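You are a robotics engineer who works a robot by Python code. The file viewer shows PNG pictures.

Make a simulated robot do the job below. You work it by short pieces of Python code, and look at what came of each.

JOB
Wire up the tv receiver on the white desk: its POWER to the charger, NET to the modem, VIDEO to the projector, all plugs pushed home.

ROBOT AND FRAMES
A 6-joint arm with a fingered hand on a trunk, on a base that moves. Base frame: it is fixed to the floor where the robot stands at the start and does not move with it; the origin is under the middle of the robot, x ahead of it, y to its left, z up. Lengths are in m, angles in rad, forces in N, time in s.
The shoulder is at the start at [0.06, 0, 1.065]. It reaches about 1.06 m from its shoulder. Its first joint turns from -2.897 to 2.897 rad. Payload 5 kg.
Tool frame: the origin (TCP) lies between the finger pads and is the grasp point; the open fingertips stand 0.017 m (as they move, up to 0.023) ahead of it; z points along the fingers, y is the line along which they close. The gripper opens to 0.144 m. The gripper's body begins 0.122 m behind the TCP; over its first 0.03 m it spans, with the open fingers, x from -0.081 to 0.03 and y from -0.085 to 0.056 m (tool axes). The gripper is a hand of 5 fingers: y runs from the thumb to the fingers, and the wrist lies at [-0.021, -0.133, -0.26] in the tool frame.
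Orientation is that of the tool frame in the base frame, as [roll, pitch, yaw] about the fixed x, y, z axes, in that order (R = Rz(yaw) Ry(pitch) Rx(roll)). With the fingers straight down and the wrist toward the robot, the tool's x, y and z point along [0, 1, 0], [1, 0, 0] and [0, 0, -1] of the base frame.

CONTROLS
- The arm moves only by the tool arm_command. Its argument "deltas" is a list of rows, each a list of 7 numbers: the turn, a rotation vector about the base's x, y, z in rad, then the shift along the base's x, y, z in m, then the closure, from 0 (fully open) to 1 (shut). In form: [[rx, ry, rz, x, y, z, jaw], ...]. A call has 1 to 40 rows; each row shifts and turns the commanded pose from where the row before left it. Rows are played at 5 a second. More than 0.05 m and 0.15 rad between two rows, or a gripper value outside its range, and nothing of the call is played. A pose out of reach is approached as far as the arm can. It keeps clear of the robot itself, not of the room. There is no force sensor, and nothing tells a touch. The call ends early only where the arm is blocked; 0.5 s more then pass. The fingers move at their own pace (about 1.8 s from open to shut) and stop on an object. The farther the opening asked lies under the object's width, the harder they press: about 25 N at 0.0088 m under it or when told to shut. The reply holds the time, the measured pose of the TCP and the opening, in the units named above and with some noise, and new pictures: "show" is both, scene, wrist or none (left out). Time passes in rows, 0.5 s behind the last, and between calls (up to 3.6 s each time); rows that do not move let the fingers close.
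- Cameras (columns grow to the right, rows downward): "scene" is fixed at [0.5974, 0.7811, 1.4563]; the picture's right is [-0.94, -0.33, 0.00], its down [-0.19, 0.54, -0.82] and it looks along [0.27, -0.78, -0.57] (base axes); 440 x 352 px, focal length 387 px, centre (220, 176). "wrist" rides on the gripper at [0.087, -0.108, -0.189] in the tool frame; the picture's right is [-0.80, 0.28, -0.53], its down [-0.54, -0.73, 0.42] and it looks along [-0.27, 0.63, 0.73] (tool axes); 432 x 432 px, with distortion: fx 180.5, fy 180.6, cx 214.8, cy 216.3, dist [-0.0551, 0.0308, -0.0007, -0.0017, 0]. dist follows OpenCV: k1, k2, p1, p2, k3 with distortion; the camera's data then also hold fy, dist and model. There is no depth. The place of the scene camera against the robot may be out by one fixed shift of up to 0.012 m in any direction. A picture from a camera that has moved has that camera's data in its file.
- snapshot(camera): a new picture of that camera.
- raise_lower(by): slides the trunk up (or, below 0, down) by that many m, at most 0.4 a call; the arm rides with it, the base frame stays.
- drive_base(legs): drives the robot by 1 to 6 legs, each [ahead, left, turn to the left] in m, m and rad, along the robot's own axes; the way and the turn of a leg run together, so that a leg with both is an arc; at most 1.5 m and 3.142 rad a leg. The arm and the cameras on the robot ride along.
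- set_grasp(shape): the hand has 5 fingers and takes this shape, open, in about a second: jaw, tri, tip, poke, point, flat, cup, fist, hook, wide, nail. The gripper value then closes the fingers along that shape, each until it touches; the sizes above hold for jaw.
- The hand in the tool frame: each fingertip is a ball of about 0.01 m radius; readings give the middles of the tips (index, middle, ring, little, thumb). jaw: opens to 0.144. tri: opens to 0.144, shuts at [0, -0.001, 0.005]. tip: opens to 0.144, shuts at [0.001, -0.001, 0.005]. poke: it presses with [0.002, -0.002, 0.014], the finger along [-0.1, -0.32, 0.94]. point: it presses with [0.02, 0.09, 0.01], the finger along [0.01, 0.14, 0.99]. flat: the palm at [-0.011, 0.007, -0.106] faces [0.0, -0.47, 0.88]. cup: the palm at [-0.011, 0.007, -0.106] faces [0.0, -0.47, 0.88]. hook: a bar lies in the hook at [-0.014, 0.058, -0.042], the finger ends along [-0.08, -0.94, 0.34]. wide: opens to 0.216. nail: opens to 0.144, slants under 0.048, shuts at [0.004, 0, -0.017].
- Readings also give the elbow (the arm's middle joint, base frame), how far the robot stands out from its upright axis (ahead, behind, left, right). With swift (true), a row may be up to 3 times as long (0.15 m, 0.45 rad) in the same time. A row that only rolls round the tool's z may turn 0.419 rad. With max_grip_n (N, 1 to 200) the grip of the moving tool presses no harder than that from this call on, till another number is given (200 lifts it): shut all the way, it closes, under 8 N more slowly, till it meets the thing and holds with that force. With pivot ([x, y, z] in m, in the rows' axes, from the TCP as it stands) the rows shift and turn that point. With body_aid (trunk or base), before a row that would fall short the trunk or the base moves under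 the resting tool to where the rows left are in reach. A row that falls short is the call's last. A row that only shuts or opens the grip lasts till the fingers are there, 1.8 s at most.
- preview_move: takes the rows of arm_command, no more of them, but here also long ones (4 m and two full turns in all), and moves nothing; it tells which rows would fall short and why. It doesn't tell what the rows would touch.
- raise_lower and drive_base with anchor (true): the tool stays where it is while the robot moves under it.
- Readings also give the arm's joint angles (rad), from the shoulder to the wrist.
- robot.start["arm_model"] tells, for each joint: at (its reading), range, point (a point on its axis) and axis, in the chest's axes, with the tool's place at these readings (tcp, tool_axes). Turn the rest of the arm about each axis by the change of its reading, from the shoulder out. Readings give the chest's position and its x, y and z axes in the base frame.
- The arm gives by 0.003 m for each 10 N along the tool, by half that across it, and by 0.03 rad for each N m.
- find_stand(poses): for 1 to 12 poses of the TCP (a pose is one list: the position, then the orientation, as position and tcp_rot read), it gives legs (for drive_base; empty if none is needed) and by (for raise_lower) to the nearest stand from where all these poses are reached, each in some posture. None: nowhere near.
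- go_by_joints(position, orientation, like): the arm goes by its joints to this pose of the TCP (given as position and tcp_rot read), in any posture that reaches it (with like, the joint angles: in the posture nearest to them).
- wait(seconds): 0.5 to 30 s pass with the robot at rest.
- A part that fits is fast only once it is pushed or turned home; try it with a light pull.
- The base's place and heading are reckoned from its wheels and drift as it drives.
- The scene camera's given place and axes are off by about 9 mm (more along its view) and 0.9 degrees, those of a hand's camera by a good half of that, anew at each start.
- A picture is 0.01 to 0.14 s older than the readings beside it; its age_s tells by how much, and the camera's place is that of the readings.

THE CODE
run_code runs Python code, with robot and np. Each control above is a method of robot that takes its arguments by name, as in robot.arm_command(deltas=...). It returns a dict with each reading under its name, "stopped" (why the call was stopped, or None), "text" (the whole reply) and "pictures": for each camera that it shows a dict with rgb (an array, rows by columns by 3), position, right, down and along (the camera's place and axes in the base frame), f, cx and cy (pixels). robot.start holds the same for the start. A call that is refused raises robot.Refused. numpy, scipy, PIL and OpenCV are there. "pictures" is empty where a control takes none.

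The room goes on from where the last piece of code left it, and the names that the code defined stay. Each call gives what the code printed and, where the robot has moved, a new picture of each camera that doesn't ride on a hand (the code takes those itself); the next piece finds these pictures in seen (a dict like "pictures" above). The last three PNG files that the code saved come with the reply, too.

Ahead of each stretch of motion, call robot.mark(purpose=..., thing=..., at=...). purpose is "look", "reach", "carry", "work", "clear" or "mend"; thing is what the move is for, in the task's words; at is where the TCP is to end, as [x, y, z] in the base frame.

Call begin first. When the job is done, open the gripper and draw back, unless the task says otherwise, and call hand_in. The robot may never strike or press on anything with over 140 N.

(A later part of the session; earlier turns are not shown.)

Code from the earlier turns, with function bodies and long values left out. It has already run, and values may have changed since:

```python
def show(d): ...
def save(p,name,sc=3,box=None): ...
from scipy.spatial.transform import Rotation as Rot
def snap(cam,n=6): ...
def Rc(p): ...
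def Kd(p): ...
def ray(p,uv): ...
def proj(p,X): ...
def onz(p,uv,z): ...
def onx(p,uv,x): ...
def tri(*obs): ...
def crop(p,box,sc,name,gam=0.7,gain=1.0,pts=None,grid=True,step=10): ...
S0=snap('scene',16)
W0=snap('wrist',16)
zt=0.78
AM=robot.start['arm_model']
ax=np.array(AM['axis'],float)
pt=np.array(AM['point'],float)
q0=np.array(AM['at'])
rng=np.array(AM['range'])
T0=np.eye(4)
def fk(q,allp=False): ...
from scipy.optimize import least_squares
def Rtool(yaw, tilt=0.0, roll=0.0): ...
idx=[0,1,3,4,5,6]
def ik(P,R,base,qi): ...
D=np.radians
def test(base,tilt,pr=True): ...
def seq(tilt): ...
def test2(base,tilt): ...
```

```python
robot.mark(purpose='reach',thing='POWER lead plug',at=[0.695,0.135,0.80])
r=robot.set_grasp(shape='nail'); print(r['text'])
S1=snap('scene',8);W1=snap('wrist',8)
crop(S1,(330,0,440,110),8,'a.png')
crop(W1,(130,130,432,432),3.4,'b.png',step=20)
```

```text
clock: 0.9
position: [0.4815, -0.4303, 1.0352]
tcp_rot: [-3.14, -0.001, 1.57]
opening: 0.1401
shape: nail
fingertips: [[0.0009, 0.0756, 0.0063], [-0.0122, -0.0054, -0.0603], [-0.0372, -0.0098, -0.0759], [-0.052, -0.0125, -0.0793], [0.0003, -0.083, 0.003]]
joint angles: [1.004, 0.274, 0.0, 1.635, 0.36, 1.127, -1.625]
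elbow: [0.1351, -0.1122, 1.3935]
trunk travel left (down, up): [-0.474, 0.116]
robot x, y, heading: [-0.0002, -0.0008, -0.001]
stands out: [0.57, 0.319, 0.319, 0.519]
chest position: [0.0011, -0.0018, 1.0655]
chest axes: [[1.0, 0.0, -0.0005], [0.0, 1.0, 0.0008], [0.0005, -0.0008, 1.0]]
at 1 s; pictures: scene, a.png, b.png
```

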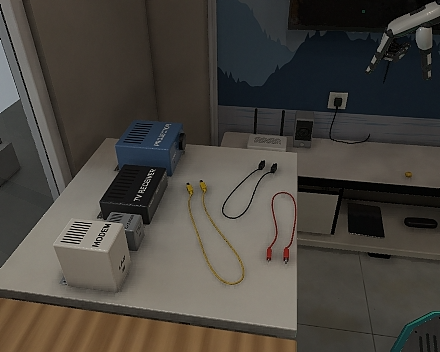

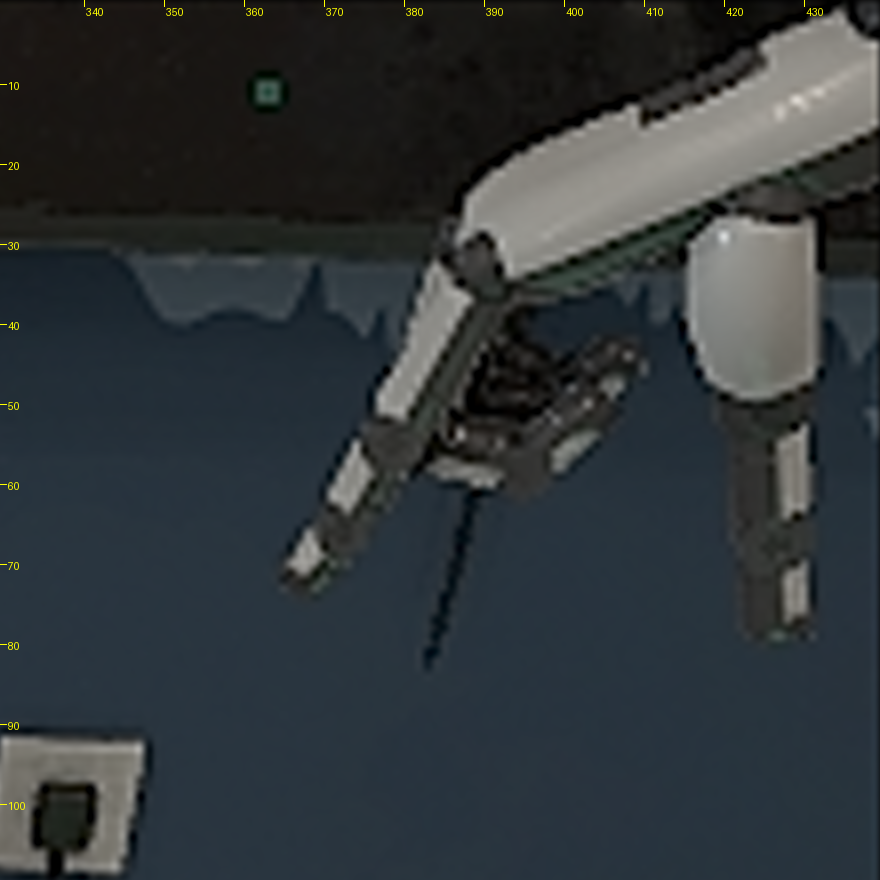

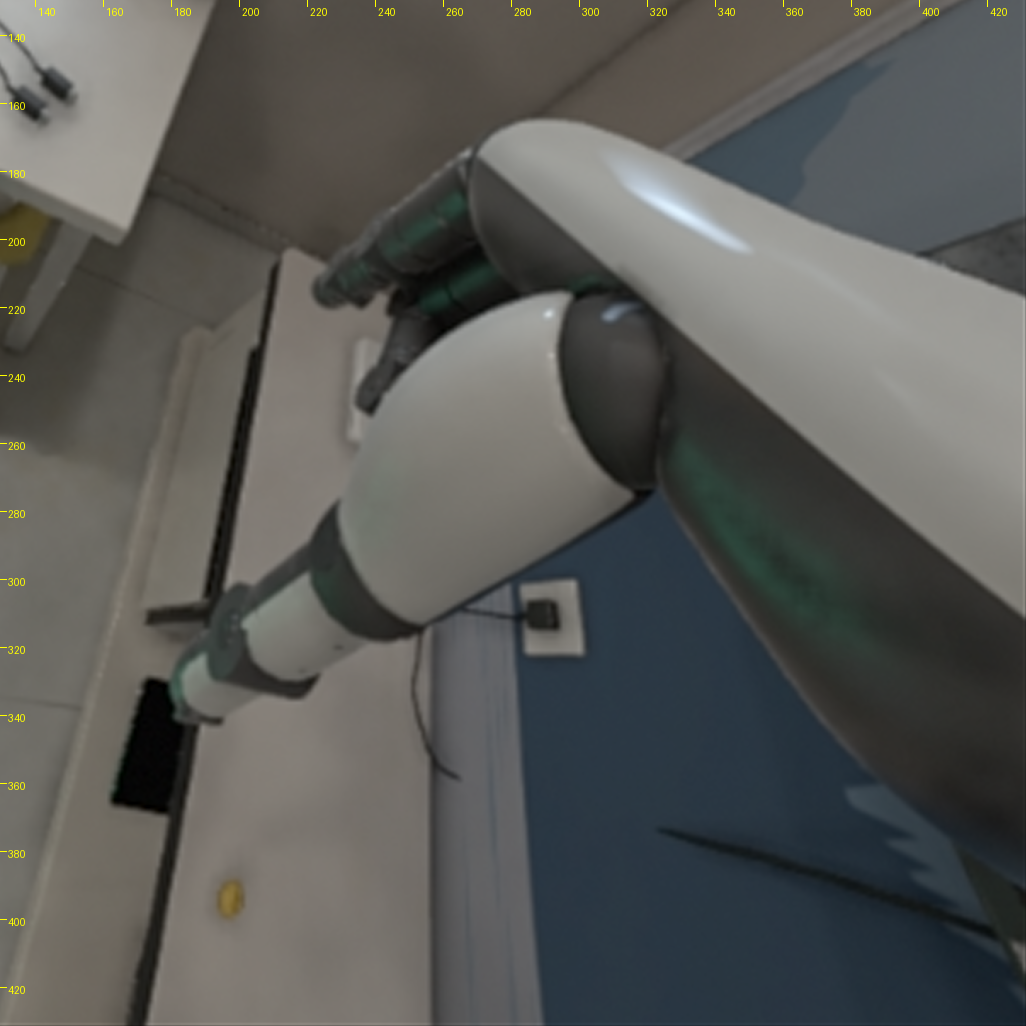

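```python
import itertools,time
def score(base,tilt,pr=False):
    ms=[]
    for n,P,y in seq(tilt):
        t=tilt if not isinstance(tilt,dict) else tilt.get(n,0)
        q,e=ik(P,Rtool(D(y),D(t)),base,[0,0.3,0,1.8,-0.3 if y>50 else -1.1,1.0,0.3 if y>50 else 1.6])
        m=min(2.566-q[3],(q[3]-0.21)*0.5,q[5],2.86-q[5],2.86-abs(q[4]),3-abs(q[6])) if e<1e-3 else -e*10
        ms.append(m)
        if pr: print(' ',n,q.round(2),round(e,4))
    return np.array(ms)
t0=time.time();res=[]
for uu,y,h in itertools.product((-0.37,-0.42),(-0.1,-0.03,0.04,0.11),(0.80,0.87,0.94,1.0)):
    x=(uu+0.640-0.177*y)/0.984
    m=score((x,y,0.18,h),10);res.append((m.min(),uu,round(x,3),y,h,m.round(2)))
res.sort(key=lambda r:-r[0])
for r in res[:10]:print(r)
print(time.time()-t0)
```

```text
(np.float64(0.1255301122377137), -0.37, 0.255, 0.11, 0.8, array([0.21, 0.53, 0.14, 0.52, 0.18, 0.53, 0.3 , 0.44, 0.13, 0.51, 0.3 ,
       0.42]))
(np.float64(0.08928636413092272), -0.37, 0.267, 0.04, 0.8, array([0.16, 0.52, 0.09, 0.48, 0.17, 0.53, 0.35, 0.37, 0.24, 0.53, 0.35,
       0.48]))
(np.float64(0.0620046877859215), -0.37, 0.28, -0.03, 0.8, array([0.16, 0.49, 0.08, 0.43, 0.06, 0.52, 0.28, 0.24, 0.28, 0.54, 0.37,
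       0.52]))
(np.float64(0.005107442914359606), -0.37, 0.255, 0.11, 0.87, array([0.08, 0.6 , 0.01, 0.58, 0.29, 0.59, 0.38, 0.51, 0.42, 0.57, 0.51,
       0.49]))
(np.float64(-0.021629423343236198), -0.42, 0.204, 0.11, 0.94, array([ 0.12,  0.52,  0.03,  0.51, -0.02,  0.51,  0.23,  0.44,  0.3 ,
        0.49,  0.42,  0.4 ]))
(np.float64(-0.04260501982212779), -0.42, 0.229, -0.03, 0.87, array([ 0.14,  0.44,  0.04,  0.37, -0.04,  0.47,  0.27,  0.13,  0.4 ,
        0.48,  0.51,  0.45]))
(np.float64(-0.046720114987971836), -0.42, 0.216, 0.04, 0.87, array([ 0.15,  0.47,  0.06,  0.43, -0.05,  0.48,  0.23,  0.3 ,  0.32,
        0.47,  0.46,  0.41]))
(np.float64(-0.05421418158363382), -0.42, 0.204, 0.11, 1.0, array([ 0.07,  0.54, -0.05,  0.53,  0.09,  0.54,  0.27,  0.46,  0.33,
        0.51,  0.44,  0.42]))
(np.float64(-0.06587587805653843), -0.37, 0.292, -0.1, 0.87, array([ 0.06,  0.51, -0.07,  0.42,  0.33,  0.56,  0.44,  0.15,  0.57,
        0.58,  0.64,  0.6 ]))
(np.float64(-0.0871449434721224), -0.42, 0.242, -0.1, 0.94, array([ 0.08,  0.44, -0.06,  0.33,  0.16,  0.48,  0.33, -0.09,  0.57,
        0.51,  0.58,  0.52]))
18.286529779434204
at 1 s; pictures: none, as the robot has not moved
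```

```python
def pose_of(r): return np.array(r['position'],float),Rot.from_euler('xyz',r['tcp_rot']).as_matrix()
last=r
CP,CR=pose_of(r);CJ=0.0
for p,rr in ((W0,robot.start),(W1,r)):
    P,R=pose_of(rr);print((R.T@(p['position']-P)).round(4),(R.T@Rc(p)).T.round(4))
from scipy.interpolate import CubicSpline,PchipInterpolator
def plan(wps,v=0.04,w=0.12,nmin=2):
    # wps: list of (P,R,jaw); smooth path from the commanded pose
    Ps=[CP]+[np.array(a[0],float) for a in wps];Rs=[CR]+[a[1] for a in wps];Js=[CJ]+[a[2] for a in wps]
    rv=[Rot.from_matrix(R@Rs[0].T).as_rotvec() for R in Rs]
    s=[0]
    for i in range(1,len(Ps)):
        vv=wps[i-1][3] if len(wps[i-1])>3 else v
        s.append(s[-1]+max(np.linalg.norm(Ps[i]-Ps[i-1])/vv,Rot.from_matrix(Rs[i]@Rs[i-1].T).magnitude()/w,0.2))
    f=PchipInterpolator(s,np.c_[Ps,rv,Js])
    n=max(nmin,int(np.ceil(s[-1]))+1)
    while True:
        wts=np.ones(n)
        if n>3: wts[0]=wts[-1]=0.5
        t=np.r_[0,np.cumsum(wts)]/wts.sum()*s[-1];X=f(t);rows=[]
        for a,b in zip(X[:-1],X[1:]):
            dR=(Rot.from_rotvec(b[3:6])*Rot.from_rotvec(a[3:6]).inv()).as_rotvec()
            rows.append([*dR,*(b[:3]-a[:3]),float(np.clip(b[6],0,1))])
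        A=np.array(rows)
        if np.linalg.norm(A[:,3:6],axis=1).max()<0.049 and np.linalg.norm(A[:,:3],axis=1).max()<0.148: return A.tolist()
        n+=1
def brief(r):
    P,R=pose_of(r)
    print('t',r['clock'],'stop',r['stopped'],'pos',P,'err mm',((P-CP)*1000).round(1),'rot err',Rot.from_matrix(R@CR.T).as_rotvec().round(4),'open',r['opening'])
    print('  idx',r['fingertips'][0],'thumb',r['fingertips'][4],'q',r['joint angles'],'chest',r['chest position'])
def run(rows,**kw):
    global CP,CR,CJ,last
    r=robot.arm_command(deltas=rows,**kw)
    for a in rows:
        CP=CP+np.array(a[3:6]);CR=Rot.from_rotvec(a[:3]).as_matrix()@CR;CJ=a[6]
    last=r;brief(r)
    if r['stopped']: print(r['text'])
    return r
def go(wps,v=0.04,w=0.12,nmin=2,**kw): return run(plan(wps,v,w,nmin),**kw)
VIEWS={'W0':W0,'W1':W1}
def look(name,n=8):
    p=snap('wrist',n);p['read']=last;VIEWS[name]=p;return p
W0['read']=robot.start;W1['read']=r
rows=plan([((0.46,-0.25,1.10),Rtool(D(90)),0.35),((0.435,-0.057,1.165),Rtool(D(88)),0.72)])
print(len(rows),robot.preview_move(deltas=rows)['text'])
```

```text
Traceback (most recent call last):
  File "code9", line 4, in <module>
    CP,CR=pose_of(r);CJ=0.0
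          ~~~~~~~^^^
  File "code9", line 2, in pose_of
    def pose_of(r): return np.array(r['position'],float),Rot.from_euler('xyz',r['tcp_rot']).as_matrix()
                                    ~^^^^^^^^^^^^
TypeError: tuple indices must be integers or slices, not str
at 1 s; pictures: none, as the robot has not moved
```

```python
def pose_of(r): return np.array(r['position'],float),Rot.from_euler('xyz',r['tcp_rot']).as_matrix()
r={'position':[0.4815,-0.4303,1.0352],'tcp_rot':[-3.14,-0.001,1.57],'fingertips':[[0.0009,0.0756,0.0063],[-0.0122,-0.0054,-0.0603],[-0.0372,-0.0098,-0.0759],[-0.052,-0.0125,-0.0793],[0.0003,-0.083,0.003]]}
last=r
CP,CR=np.array([0.4815,-0.4303,1.035]),Rot.from_euler('xyz',[-3.1405,-0.001,1.571]).as_matrix();CJ=0.0
for p,rr in ((W0,robot.start),(W1,r)):
    P,R=pose_of(rr);print((R.T@(p['position']-P)).round(4),(R.T@Rc(p)).T.round(4))
from scipy.interpolate import CubicSpline,PchipInterpolator
def plan(wps,v=0.04,w=0.12,nmin=2):
    Ps=[CP]+[np.array(a[0],float) for a in wps];Rs=[CR]+[a[1] for a in wps];Js=[CJ]+[a[2] for a in wps]
    rv=[Rot.from_matrix(R@Rs[0].T).as_rotvec() for R in Rs]
    s=[0]
    for i in range(1,len(Ps)):
        vv=wps[i-1][3] if len(wps[i-1])>3 else v
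        s.append(s[-1]+max(np.linalg.norm(Ps[i]-Ps[i-1])/vv,Rot.from_matrix(Rs[i]@Rs[i-1].T).magnitude()/w,0.2))
    f=PchipInterpolator(s,np.c_[Ps,rv,Js])
    n=max(nmin,int(np.ceil(s[-1]))+1)
    while True:
        wts=np.ones(n)
        if n>3: wts[0]=wts[-1]=0.5
        t=np.r_[0,np.cumsum(wts)]/wts.sum()*s[-1];X=f(t);rows=[]
        for a,b in zip(X[:-1],X[1:]):
            dR=(Rot.from_rotvec(b[3:6])*Rot.from_rotvec(a[3:6]).inv()).as_rotvec()
            rows.append([*dR,*(b[:3]-a[:3]),float(np.clip(b[6],0,1))])
        A=np.array(rows)
        if np.linalg.norm(A[:,3:6],axis=1).max()<0.049 and np.linalg.norm(A[:,:3],axis=1).max()<0.148: return A.tolist()
        n+=1
def brief(r):
    P,R=pose_of(r)
    print('t',r['clock'],'stop',r['stopped'],'pos',P,'err mm',((P-CP)*1000).round(1),'rot err',Rot.from_matrix(R@CR.T).as_rotvec().round(4),'open',r['opening'])
    print('  idx',r['fingertips'][0],'thumb',r['fingertips'][4],'q',r['joint angles'],'chest',r['chest position'])
def run(rows,**kw):
    global CP,CR,CJ,last
    r=robot.arm_command(deltas=rows,**kw)
    for a in rows:
        CP=CP+np.array(a[3:6]);CR=Rot.from_rotvec(a[:3]).as_matrix()@CR;CJ=a[6]
    last=r;brief(r)
    if r['stopped']: print(r['text'])
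    return r
def go(wps,v=0.04,w=0.12,nmin=2,**kw): return run(plan(wps,v,w,nmin),**kw)
VIEWS={'W0':W0,'W1':W1}
def look(name,n=8):
    p=snap('wrist',n);p['read']=last;VIEWS[name]=p;return p
W0['read']=robot.start;W1['read']=r
rows=plan([((0.46,-0.25,1.10),Rtool(D(90)),0.35),((0.435,-0.057,1.165),Rtool(D(88)),0.72)])
print(len(rows),robot.preview_move(deltas=rows)['text'])
```

```text
[ 0.0878 -0.1093 -0.1879] [[-0.7964  0.2818 -0.5352]
 [-0.5419 -0.7253  0.4246]
 [-0.2685  0.6282  0.7303]]
[ 0.0879 -0.1094 -0.1879] [[-0.796   0.2824 -0.5354]
 [-0.5426 -0.7249  0.4244]
 [-0.2683  0.6283  0.7302]]
11 would fall short: row 8, 9, 10, 11 (row 8: the arm would meet the robot's body; short by 0.004 m and 0.0 rad; another posture of the arm reaches the last pose; with body_aid the robot looks for a place from which the rows are in reach)
fingertips at the last pose, as now bent (base frame): [[0.51, -0.057, 1.159], [0.428, -0.068, 1.225], [0.422, -0.092, 1.241], [0.419, -0.107, 1.244], [0.351, -0.053, 1.162]]
at 1 s; pictures: scene
```

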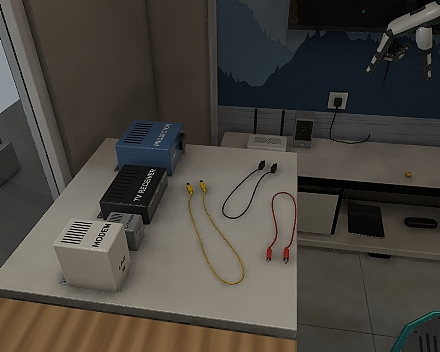

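```python
def pv(wps):
    P0,R0=CP,CR;rows=[]
    for P,R in wps:
        rows.append([*Rot.from_matrix(R@R0.T).as_rotvec(),*(np.array(P)-P0),CJ]);P0,R0=np.array(P),R
    return robot.preview_move(deltas=rows)['text'].split('\n')[0]
for z in (0.85,0.92,0.98,1.04,1.10,1.16):
    for d in (0.41,0.44,0.47,0.50):
        t=pv([((0.55,-0.2,z),Rtool(D(90))),((0.55,-0.05,z),Rtool(D(88))),((d,-0.05,z),Rtool(D(88)))])
        q,e=ik((d,-0.05,z),Rtool(D(88)),(0,0,0,1.0655),[0,0.3,0,1.8,0,1,0])
        print(z,d,q.round(2),t[:110])
```

```text
0.85 0.41 [ 0.31 -0.11  0.    2.57  0.72  0.28 -1.09] would fall short: row 3 (row 3: joint 3 at its end (1 is at the shoulder); short by 0.072 m and 0.0 rad; no cl
0.85 0.44 [ 0.27 -0.08  0.    2.57  0.98  0.2  -1.27] would fall short: row 3 (row 3: joint 3 at its end (1 is at the shoulder); short by 0.044 m and 0.0 rad; no cl
0.85 0.47 [ 0.24 -0.05  0.    2.57  1.46  0.14 -1.7 ] would fall short: row 3 (row 3: joint 3 at its end (1 is at the shoulder); short by 0.012 m and 0.0 rad; the l
0.85 0.5 [ 0.22  0.01  0.    2.51  1.63  0.13 -1.84] every row is in reach
0.92 0.41 [ 0.3  -0.36  0.    2.57  0.3   0.47 -0.73] would fall short: row 3 (row 3: joint 3 at its end (1 is at the shoulder); short by 0.052 m and 0.0 rad; no cl
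0.92 0.44 [ 0.27 -0.32  0.    2.57  0.37  0.37 -0.73] would fall short: row 3 (row 3: joint 3 at its end (1 is at the shoulder); short by 0.023 m and 0.0 rad; the l
0.92 0.47 [ 0.24 -0.26  0.    2.54  0.43  0.3  -0.73] every row is in reach
0.92 0.5 [ 0.22 -0.17  0.    2.46  0.41  0.28 -0.68] every row is in reach
0.98 0.41 [ 0.3  -0.55  0.    2.57  0.16  0.62 -0.65] would fall short: row 3 (row 3: joint 3 at its end (1 is at the shoulder); short by 0.018 m and 0.0 rad; the l
0.98 0.44 [ 0.27 -0.47  0.    2.53  0.18  0.54 -0.61] every row is in reach
0.98 0.47 [ 0.24 -0.37  0.    2.46  0.17  0.5  -0.56] every row is in reach
0.98 0.5 [ 0.22 -0.27  0.    2.38  0.16  0.47 -0.52] every row is in reach
1.04 0.41 [ 0.3  -0.64  0.    2.48  0.05  0.8  -0.62] would fall short: row 3 (row 3: the arm would meet the robot's body; short by 0.009 m and 0.0 rad; the last po
1.04 0.44 [ 0.27 -0.53  0.    2.42  0.05  0.74 -0.57] every row is in reach
1.04 0.47 [ 0.24 -0.44  0.    2.35  0.04  0.7  -0.53] every row is in reach
1.04 0.5 [ 0.22 -0.34  0.    2.29  0.03  0.66 -0.49] every row is in reach
1.1 0.41 [ 0.3  -0.66  0.    2.35 -0.04  0.98 -0.62] would fall short: row 3 (row 3: the arm would meet the robot's body; short by 0.016 m and 0.0 rad; the last po
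1.1 0.44 [ 0.27 -0.56  0.    2.29 -0.05  0.92 -0.57] every row is in reach
1.1 0.47 [ 0.24 -0.47  0.    2.23 -0.05  0.88 -0.53] every row is in reach
1.1 0.5 [ 0.22 -0.38  0.    2.17 -0.06  0.85 -0.49] every row is in reach
1.16 0.41 [ 0.3  -0.65  0.    2.2  -0.12  1.14 -0.64] would fall short: row 3 (row 3: the arm would meet the robot's body; short by 0.015 m and 0.0 rad; the last po
1.16 0.44 [ 0.27 -0.56  0.    2.14 -0.12  1.09 -0.59] every row is in reach
1.16 0.47 [ 0.24 -0.47  0.    2.09 -0.12  1.05 -0.55] every row is in reach
1.16 0.5 [ 0.22 -0.39  0.    2.03 -0.13  1.02 -0.51] every row is in reach
at 1 s; pictures: scene
```

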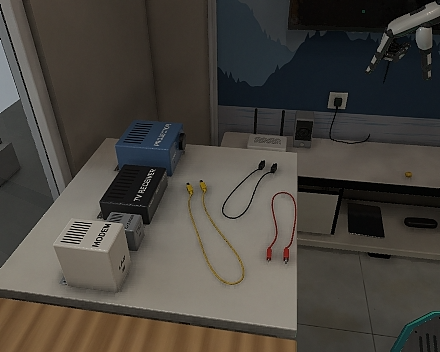

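```python
robot.mark(purpose='reach',thing='POWER lead plug',at=[0.476,-0.04,1.13])
rows=plan([((0.476,-0.04,1.13),Rtool(D(88)),0.70)])
print(len(rows),robot.preview_move(deltas=rows)['text'].split('\n')[0])
r=run(rows);print(r['text'])
W2=look('W2',12)
crop(W2,(0,0,432,432),2.4,'a.png',step=20)
```

```text
12 every row is in reach
t 3.8 stop None pos [ 0.4751 -0.0362  1.1286] err mm [-0.9  3.8 -1.4] rot err [-0.0061 -0.0014  0.0021] open 0.0462
  idx [0.0015, 0.0321, -0.0159] thumb [0.0028, -0.0328, -0.0176] q [0.188, -0.475, 0.0, 2.161, -0.129, 0.953, -0.464] chest [-0.0005, 0.0001, 1.0651]
clock: 3.8
position: [0.4751, -0.0362, 1.1286]
tcp_rot: [3.14, 0.006, 1.538]
opening: 0.0462
shape: nail
fingertips: [[0.0015, 0.0321, -0.0159], [-0.0136, -0.0052, -0.0669], [-0.0346, -0.0102, -0.0787], [-0.052, -0.0118, -0.0878], [0.0028, -0.0328, -0.0176]]
joint angles: [0.188, -0.475, 0.0, 2.161, -0.129, 0.953, -0.464]
elbow: [-0.063, 0.023, 1.3963]
joints allow a turn about the tool's z of: [2.618, -1.92]
trunk travel left (down, up): [-0.474, 0.116]
robot x, y, heading: [-0.0002, -0.0008, -0.001]
stands out: [0.564, 0.319, 0.319, 0.319]
chest position: [-0.0005, 0.0001, 1.0651]
chest axes: [[1.0, -0.0001, -0.0001], [0.0001, 1.0, -0.0004], [0.0001, 0.0004, 1.0]]
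at 4 s; pictures: scene, a.png
```

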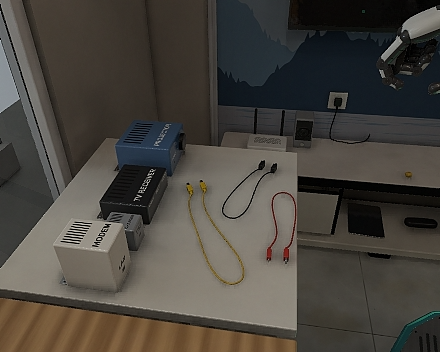

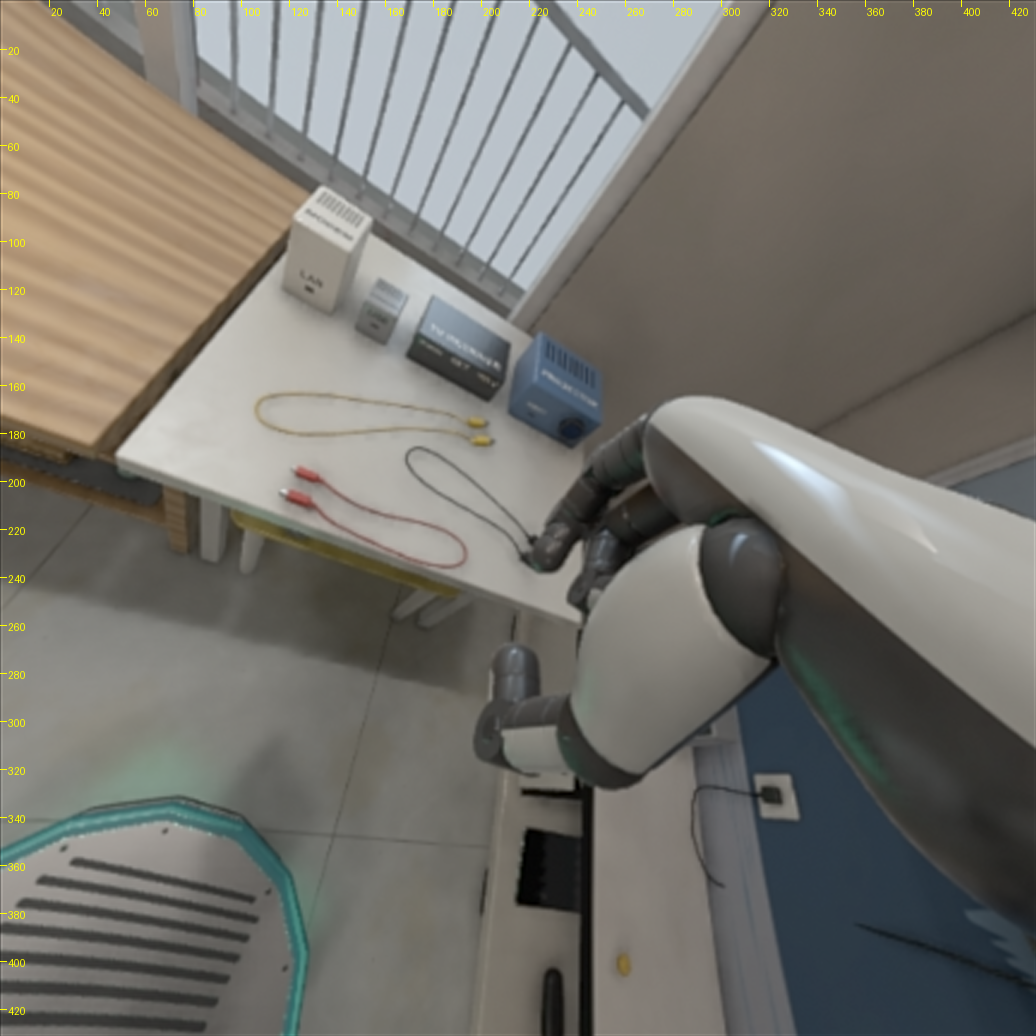

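```python
S2=snap('scene',12)
P,R=pose_of(last);tips=np.array(last['fingertips'])@R.T+P
crop(S2,(360,10,440,100),10,'a.png',pts=proj(S2,tips))
crop(W2,(180,190,280,330),7,'b.png',pts=proj(W2,tips))
crop(W2,(100,70,260,240),6,'c.png')
print(proj(S2,tips),proj(W2,tips))
print((R.T@(W2['position']-P)).round(4),(R.T@Rc(W2)).T.round(4))
```

```text
[[394.1745598   95.43467072]
 [421.25625366  70.8817136 ]
 [425.37427624  61.93296192]
 [427.23117446  54.84978271]
 [429.3019268   99.6034771 ]] [[226.88437967 229.98123355]
 [258.81307412 247.67105289]
 [282.02606101 258.73051272]
 [301.59171277 266.14122382]
 [212.47539512 274.66968871]]
[ 0.0878 -0.1085 -0.1899] [[-0.7977  0.283  -0.5326]
 [-0.5405 -0.7271  0.4232]
 [-0.2675  0.6254  0.733 ]]
at 4 s; pictures: a.png, b.png, c.png
```

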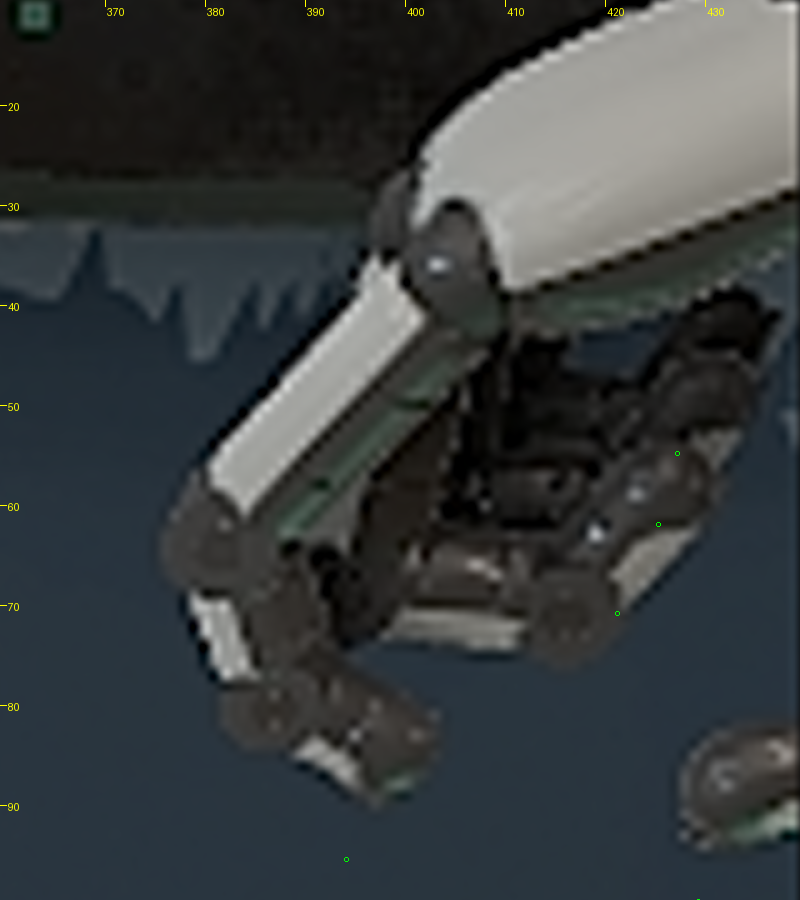

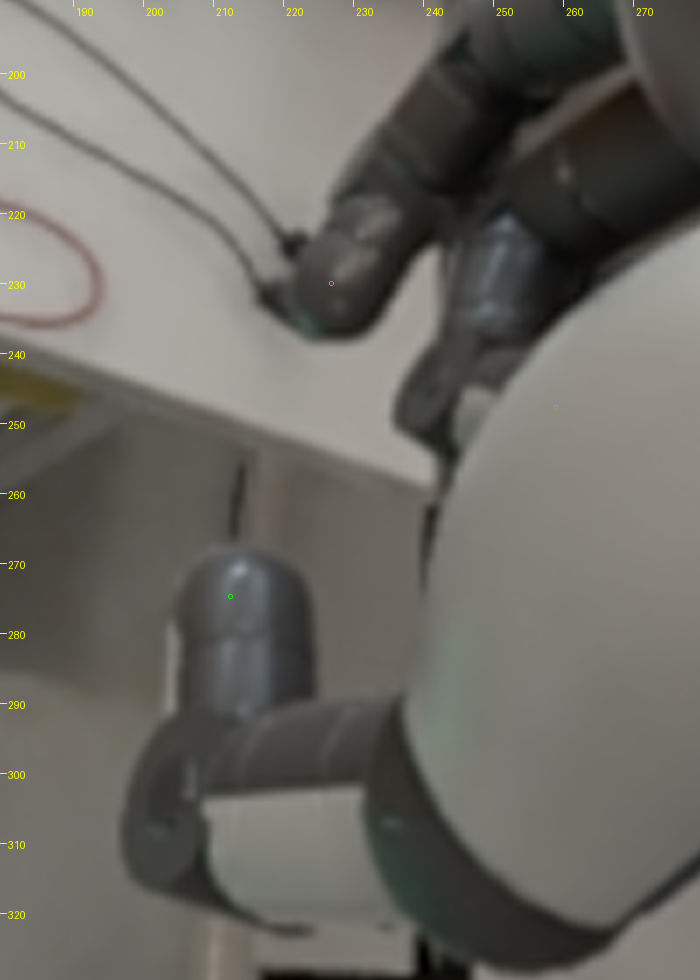

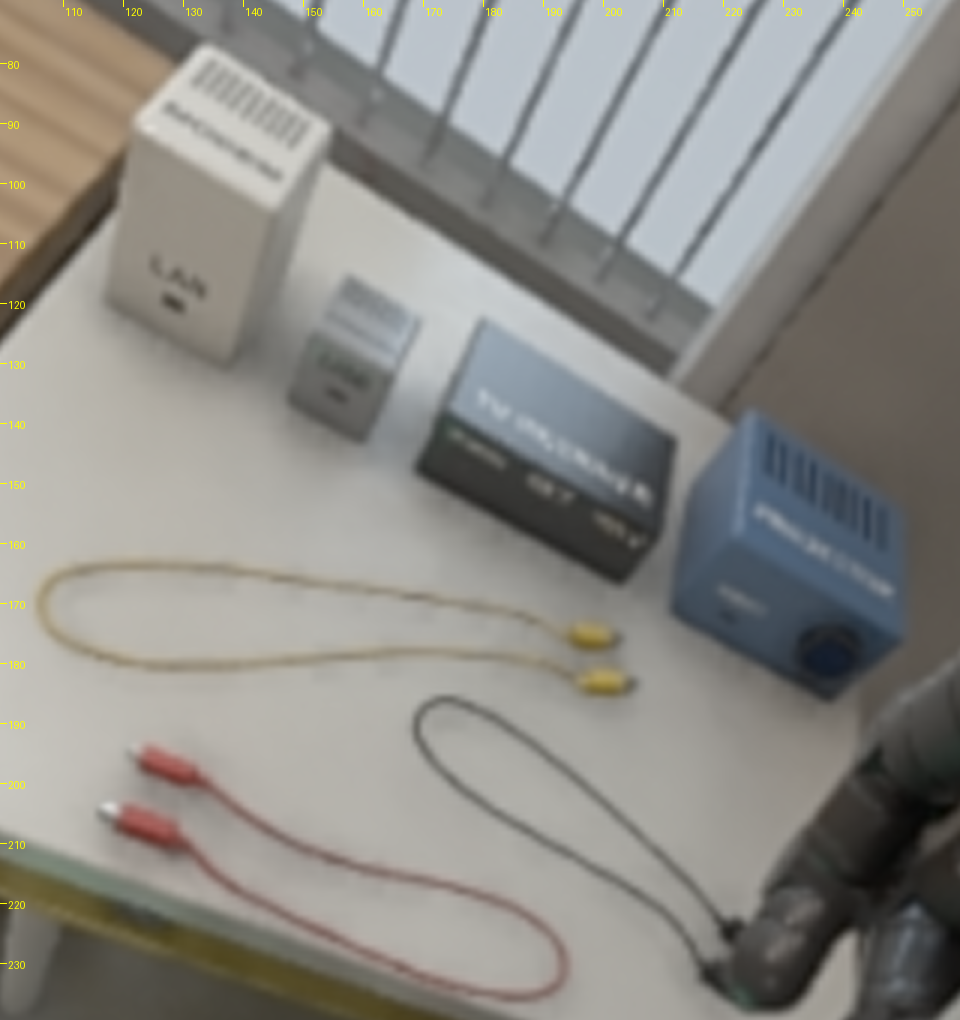

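```python
robot.mark(purpose='reach',thing='POWER lead plug',at=[0.68,0.125,0.94])
# an arc: ahead/left are along the robot's own axes while it turns
th=0.177;dx,dy=0.204,0.08
A=np.array([[np.sin(th)/th,-(1-np.cos(th))/th],[(1-np.cos(th))/th,np.sin(th)/th]])
leg=np.linalg.solve(A,[dx,dy]);print(leg)
r=robot.drive_base(legs=[[float(leg[0]),float(leg[1]),th]]);print(r['text'])
last=r;W3=look('W3',12)
r=robot.raise_lower(by=-0.19);print(r['text']);last=r
W4=look('W4',12);S4=snap('scene',12)
P,R=pose_of(last);print((R.T@(W4['position']-P)).round(4),(R.T@Rc(W4)).T.round(4))
crop(W4,(0,0,432,432),2.4,'a.png',step=20)
crop(W4,(140,180,260,300),8,'b.png')
```

```text
[0.21054713 0.06173703]
clock: 5.7
position: [0.6761, 0.1248, 1.129]
tcp_rot: [3.141, 0.001, 1.713]
opening: 0.0424
shape: nail
fingertips: [[0.0015, 0.0321, -0.0159], [-0.0136, -0.0052, -0.0669], [-0.0346, -0.0102, -0.0787], [-0.052, -0.0118, -0.0878], [0.0024, -0.0328, -0.0175]]
joint angles: [0.195, -0.471, 0.0, 2.159, -0.119, 0.955, -0.475]
elbow: [0.1342, 0.0905, 1.3998]
trunk travel left (down, up): [-0.474, 0.116]
robot x, y, heading: [0.2031, 0.0818, 0.172]
stands out: [0.564, 0.319, 0.319, 0.319]
chest position: [0.1998, 0.0801, 1.0656]
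chest axes: [[0.985, 0.1724, -0.0002], [-0.1724, 0.985, -0.0003], [0.0001, 0.0004, 1.0]]
clock: 8.3
position: [0.6747, 0.1243, 0.9681]
tcp_rot: [3.141, 0.001, 1.713]
opening: 0.0424
shape: nail
fingertips: [[0.0015, 0.0321, -0.0159], [-0.0136, -0.0052, -0.0669], [-0.0346, -0.0102, -0.0787], [-0.052, -0.0118, -0.0878], [0.0024, -0.0328, -0.0175]]
joint angles: [0.194, -0.471, 0.0, 2.157, -0.12, 0.956, -0.475]
elbow: [0.1341, 0.0932, 1.2366]
out of reach, approached as far as the arm can: row 1 (row 1: the arm would meet the robot's body; short by 0.028 m and 0.0 rad)
trunk travel left (down, up): [-0.313, 0.277]
robot x, y, heading: [0.2032, 0.0818, 0.172]
stands out: [0.565, 0.319, 0.319, 0.319]
chest position: [0.2004, 0.0797, 0.9025]
chest axes: [[0.9851, 0.1722, -0.0001], [-0.1722, 0.9851, -0.0003], [0.0001, 0.0003, 1.0]]
[ 0.0869 -0.1082 -0.1894] [[-0.7974  0.2826 -0.5332]
 [-0.5411 -0.726   0.4244]
 [-0.2672  0.6269  0.7318]]
at 8 s; pictures: scene, a.png, b.png
```

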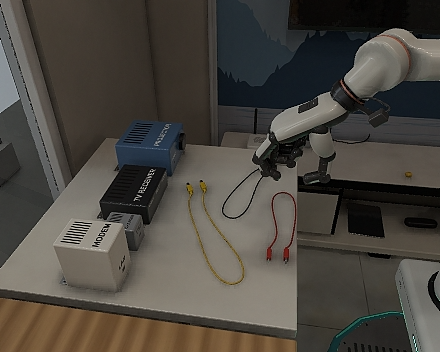

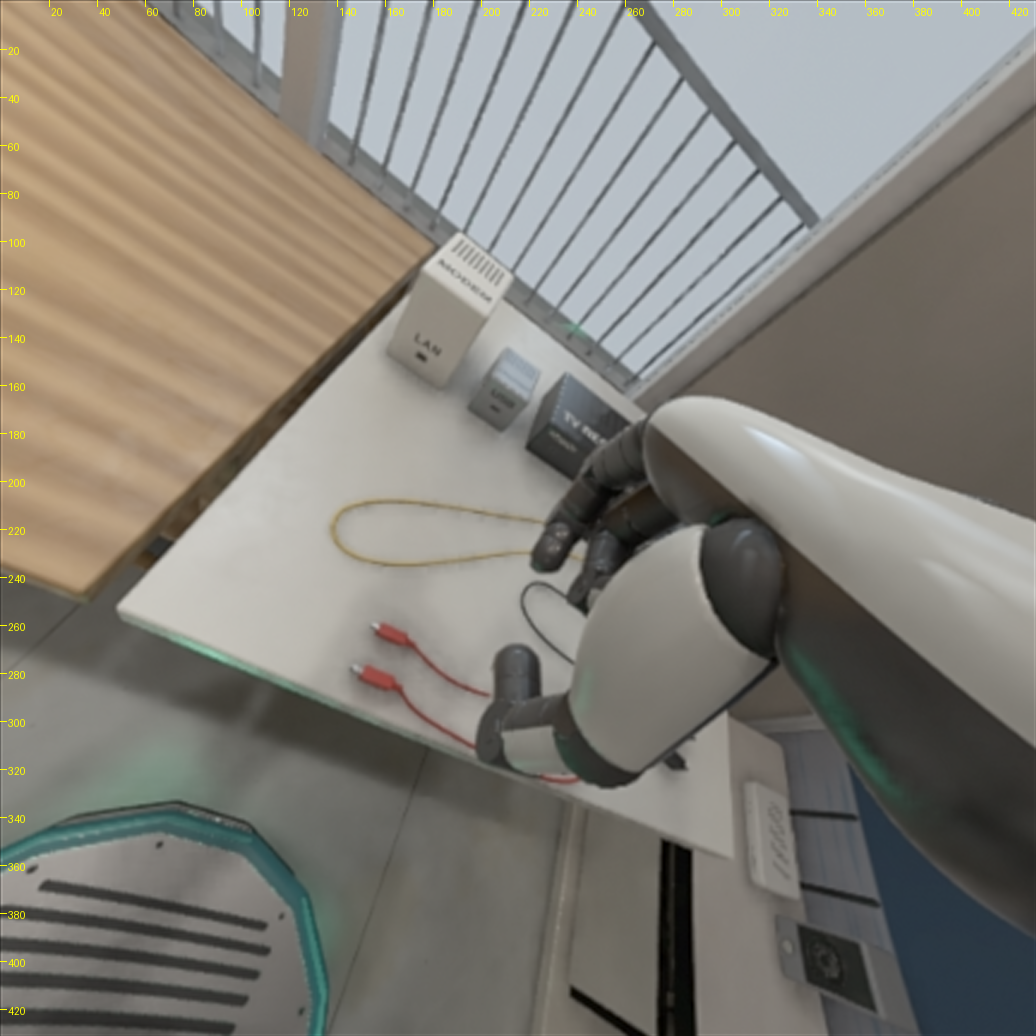

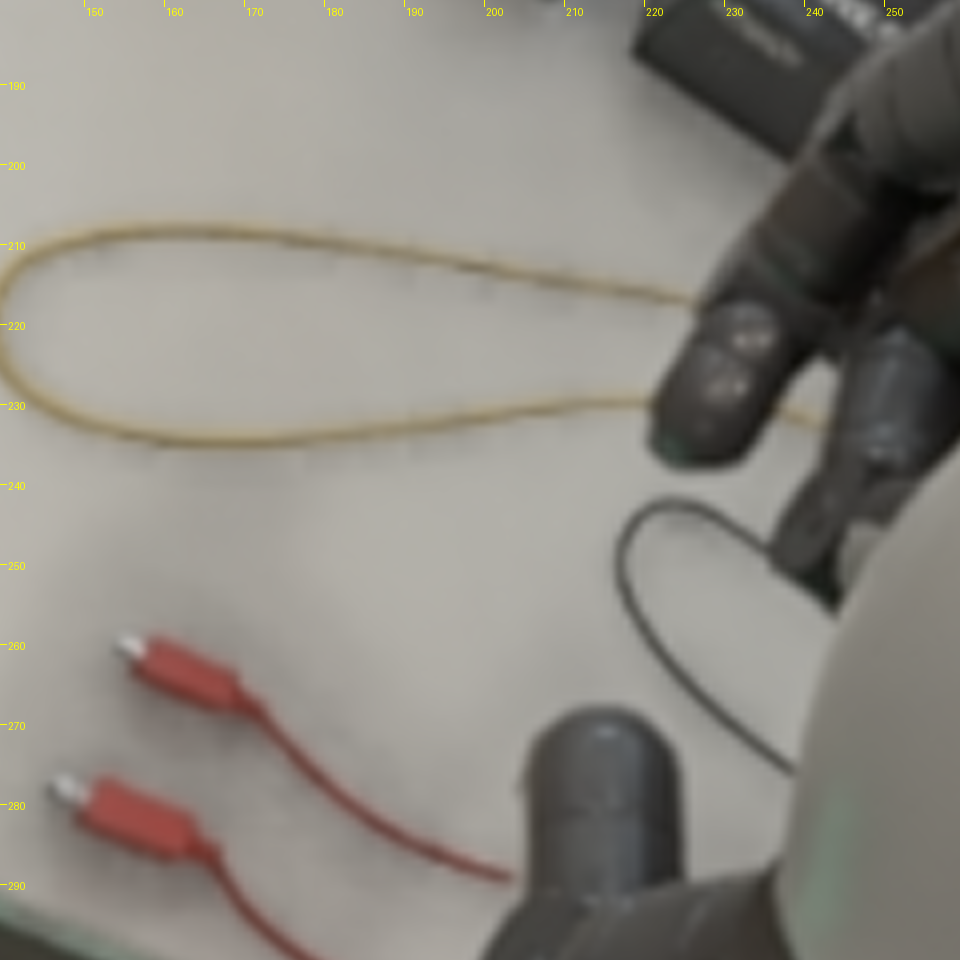

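```python
for k,p in VIEWS.items():
    P,R=pose_of(p['read']);print(k,p['position'].round(4),(R.T@(p['position']-P)).round(4),Rot.from_matrix(R.T@Rc(p)).as_rotvec().round(4))
print(Rot.from_matrix(Rc(W0).T@Rc(W1)).as_rotvec(),Rot.from_matrix(Rc(W3).T@Rc(W4)).as_rotvec())
crop(W4,(140,250,180,295),22,'a.png',gam=0.9,step=5)
crop(W4,(150,90,260,205),9,'b.png',gam=0.7)
crop(W3,(90,90,290,300),5,'c.png',gam=0.7)
```

```text
W0 [ 0.3723 -0.3428  1.2229] [ 0.0878 -0.1093 -0.1879] [-0.6135  0.8038  2.4827]
W1 [ 0.3725 -0.3425  1.2234] [ 0.0879 -0.1094 -0.1879] [-0.6136  0.8036  2.4819]
W2 [0.3693 0.0563 1.3178] [ 0.0878 -0.1085 -0.1899] [-0.6103  0.8     2.4853]
W3 [0.5558 0.1959 1.3192] [ 0.0872 -0.1089 -0.1904] [-0.6097  0.8012  2.4838]
W4 [0.5551 0.1952 1.1573] [ 0.0869 -0.1082 -0.1894] [-0.6108  0.8023  2.4841]
[-0.00084289  0.0007781   0.00071776] [0.00028801 0.00108106 0.00069553]
at 8 s; pictures: a.png, b.png, c.png
```

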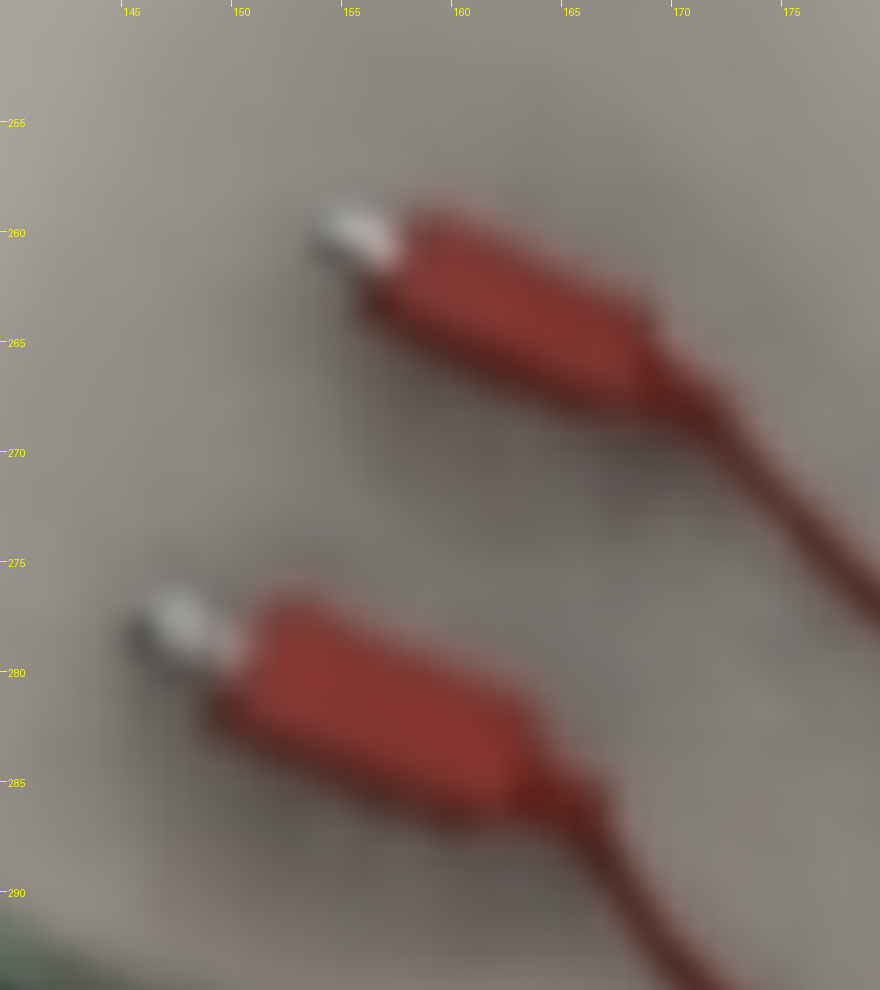

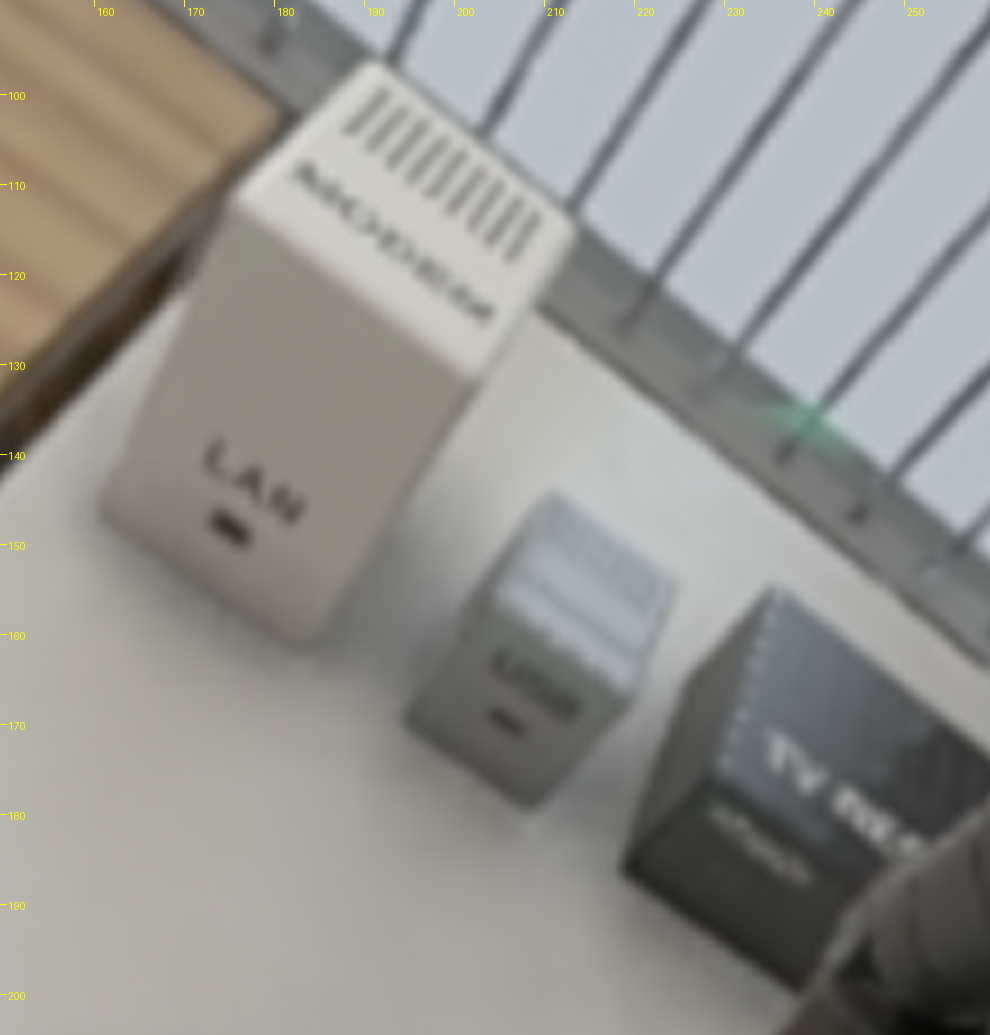

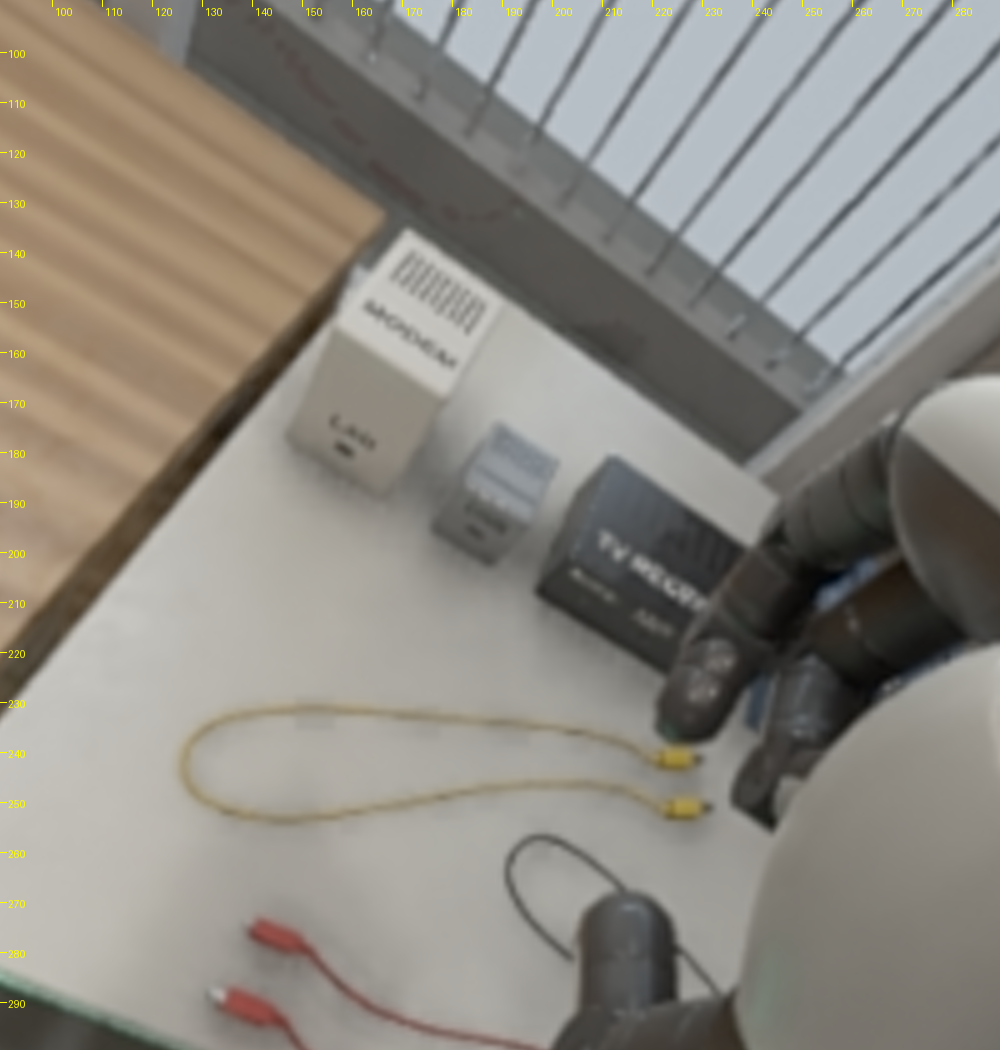

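```python
W4=look('W4',48);S4=snap('scene',32)
crop(S4,(245,125,345,200),11,'a.png',gam=0.55)
def stretch(p,box,sc,name,lo,hi,pts=None,step=5):
    q=dict(p);q['rgb']=np.clip((p['rgb']-lo)/(hi-lo),0,1)*255;crop(q,box,sc,name,gam=1,pts=pts,step=step)
print(W4['rgb'][190,230])
stretch(W4,(212,170,252,205),24,'b.png',15,50)
stretch(W0,(80,35,145,98),15,'c.png',15,60)
```

```text
[25.9375 25.8125 24.5   ]
at 8 s; pictures: a.png, b.png, c.png
```

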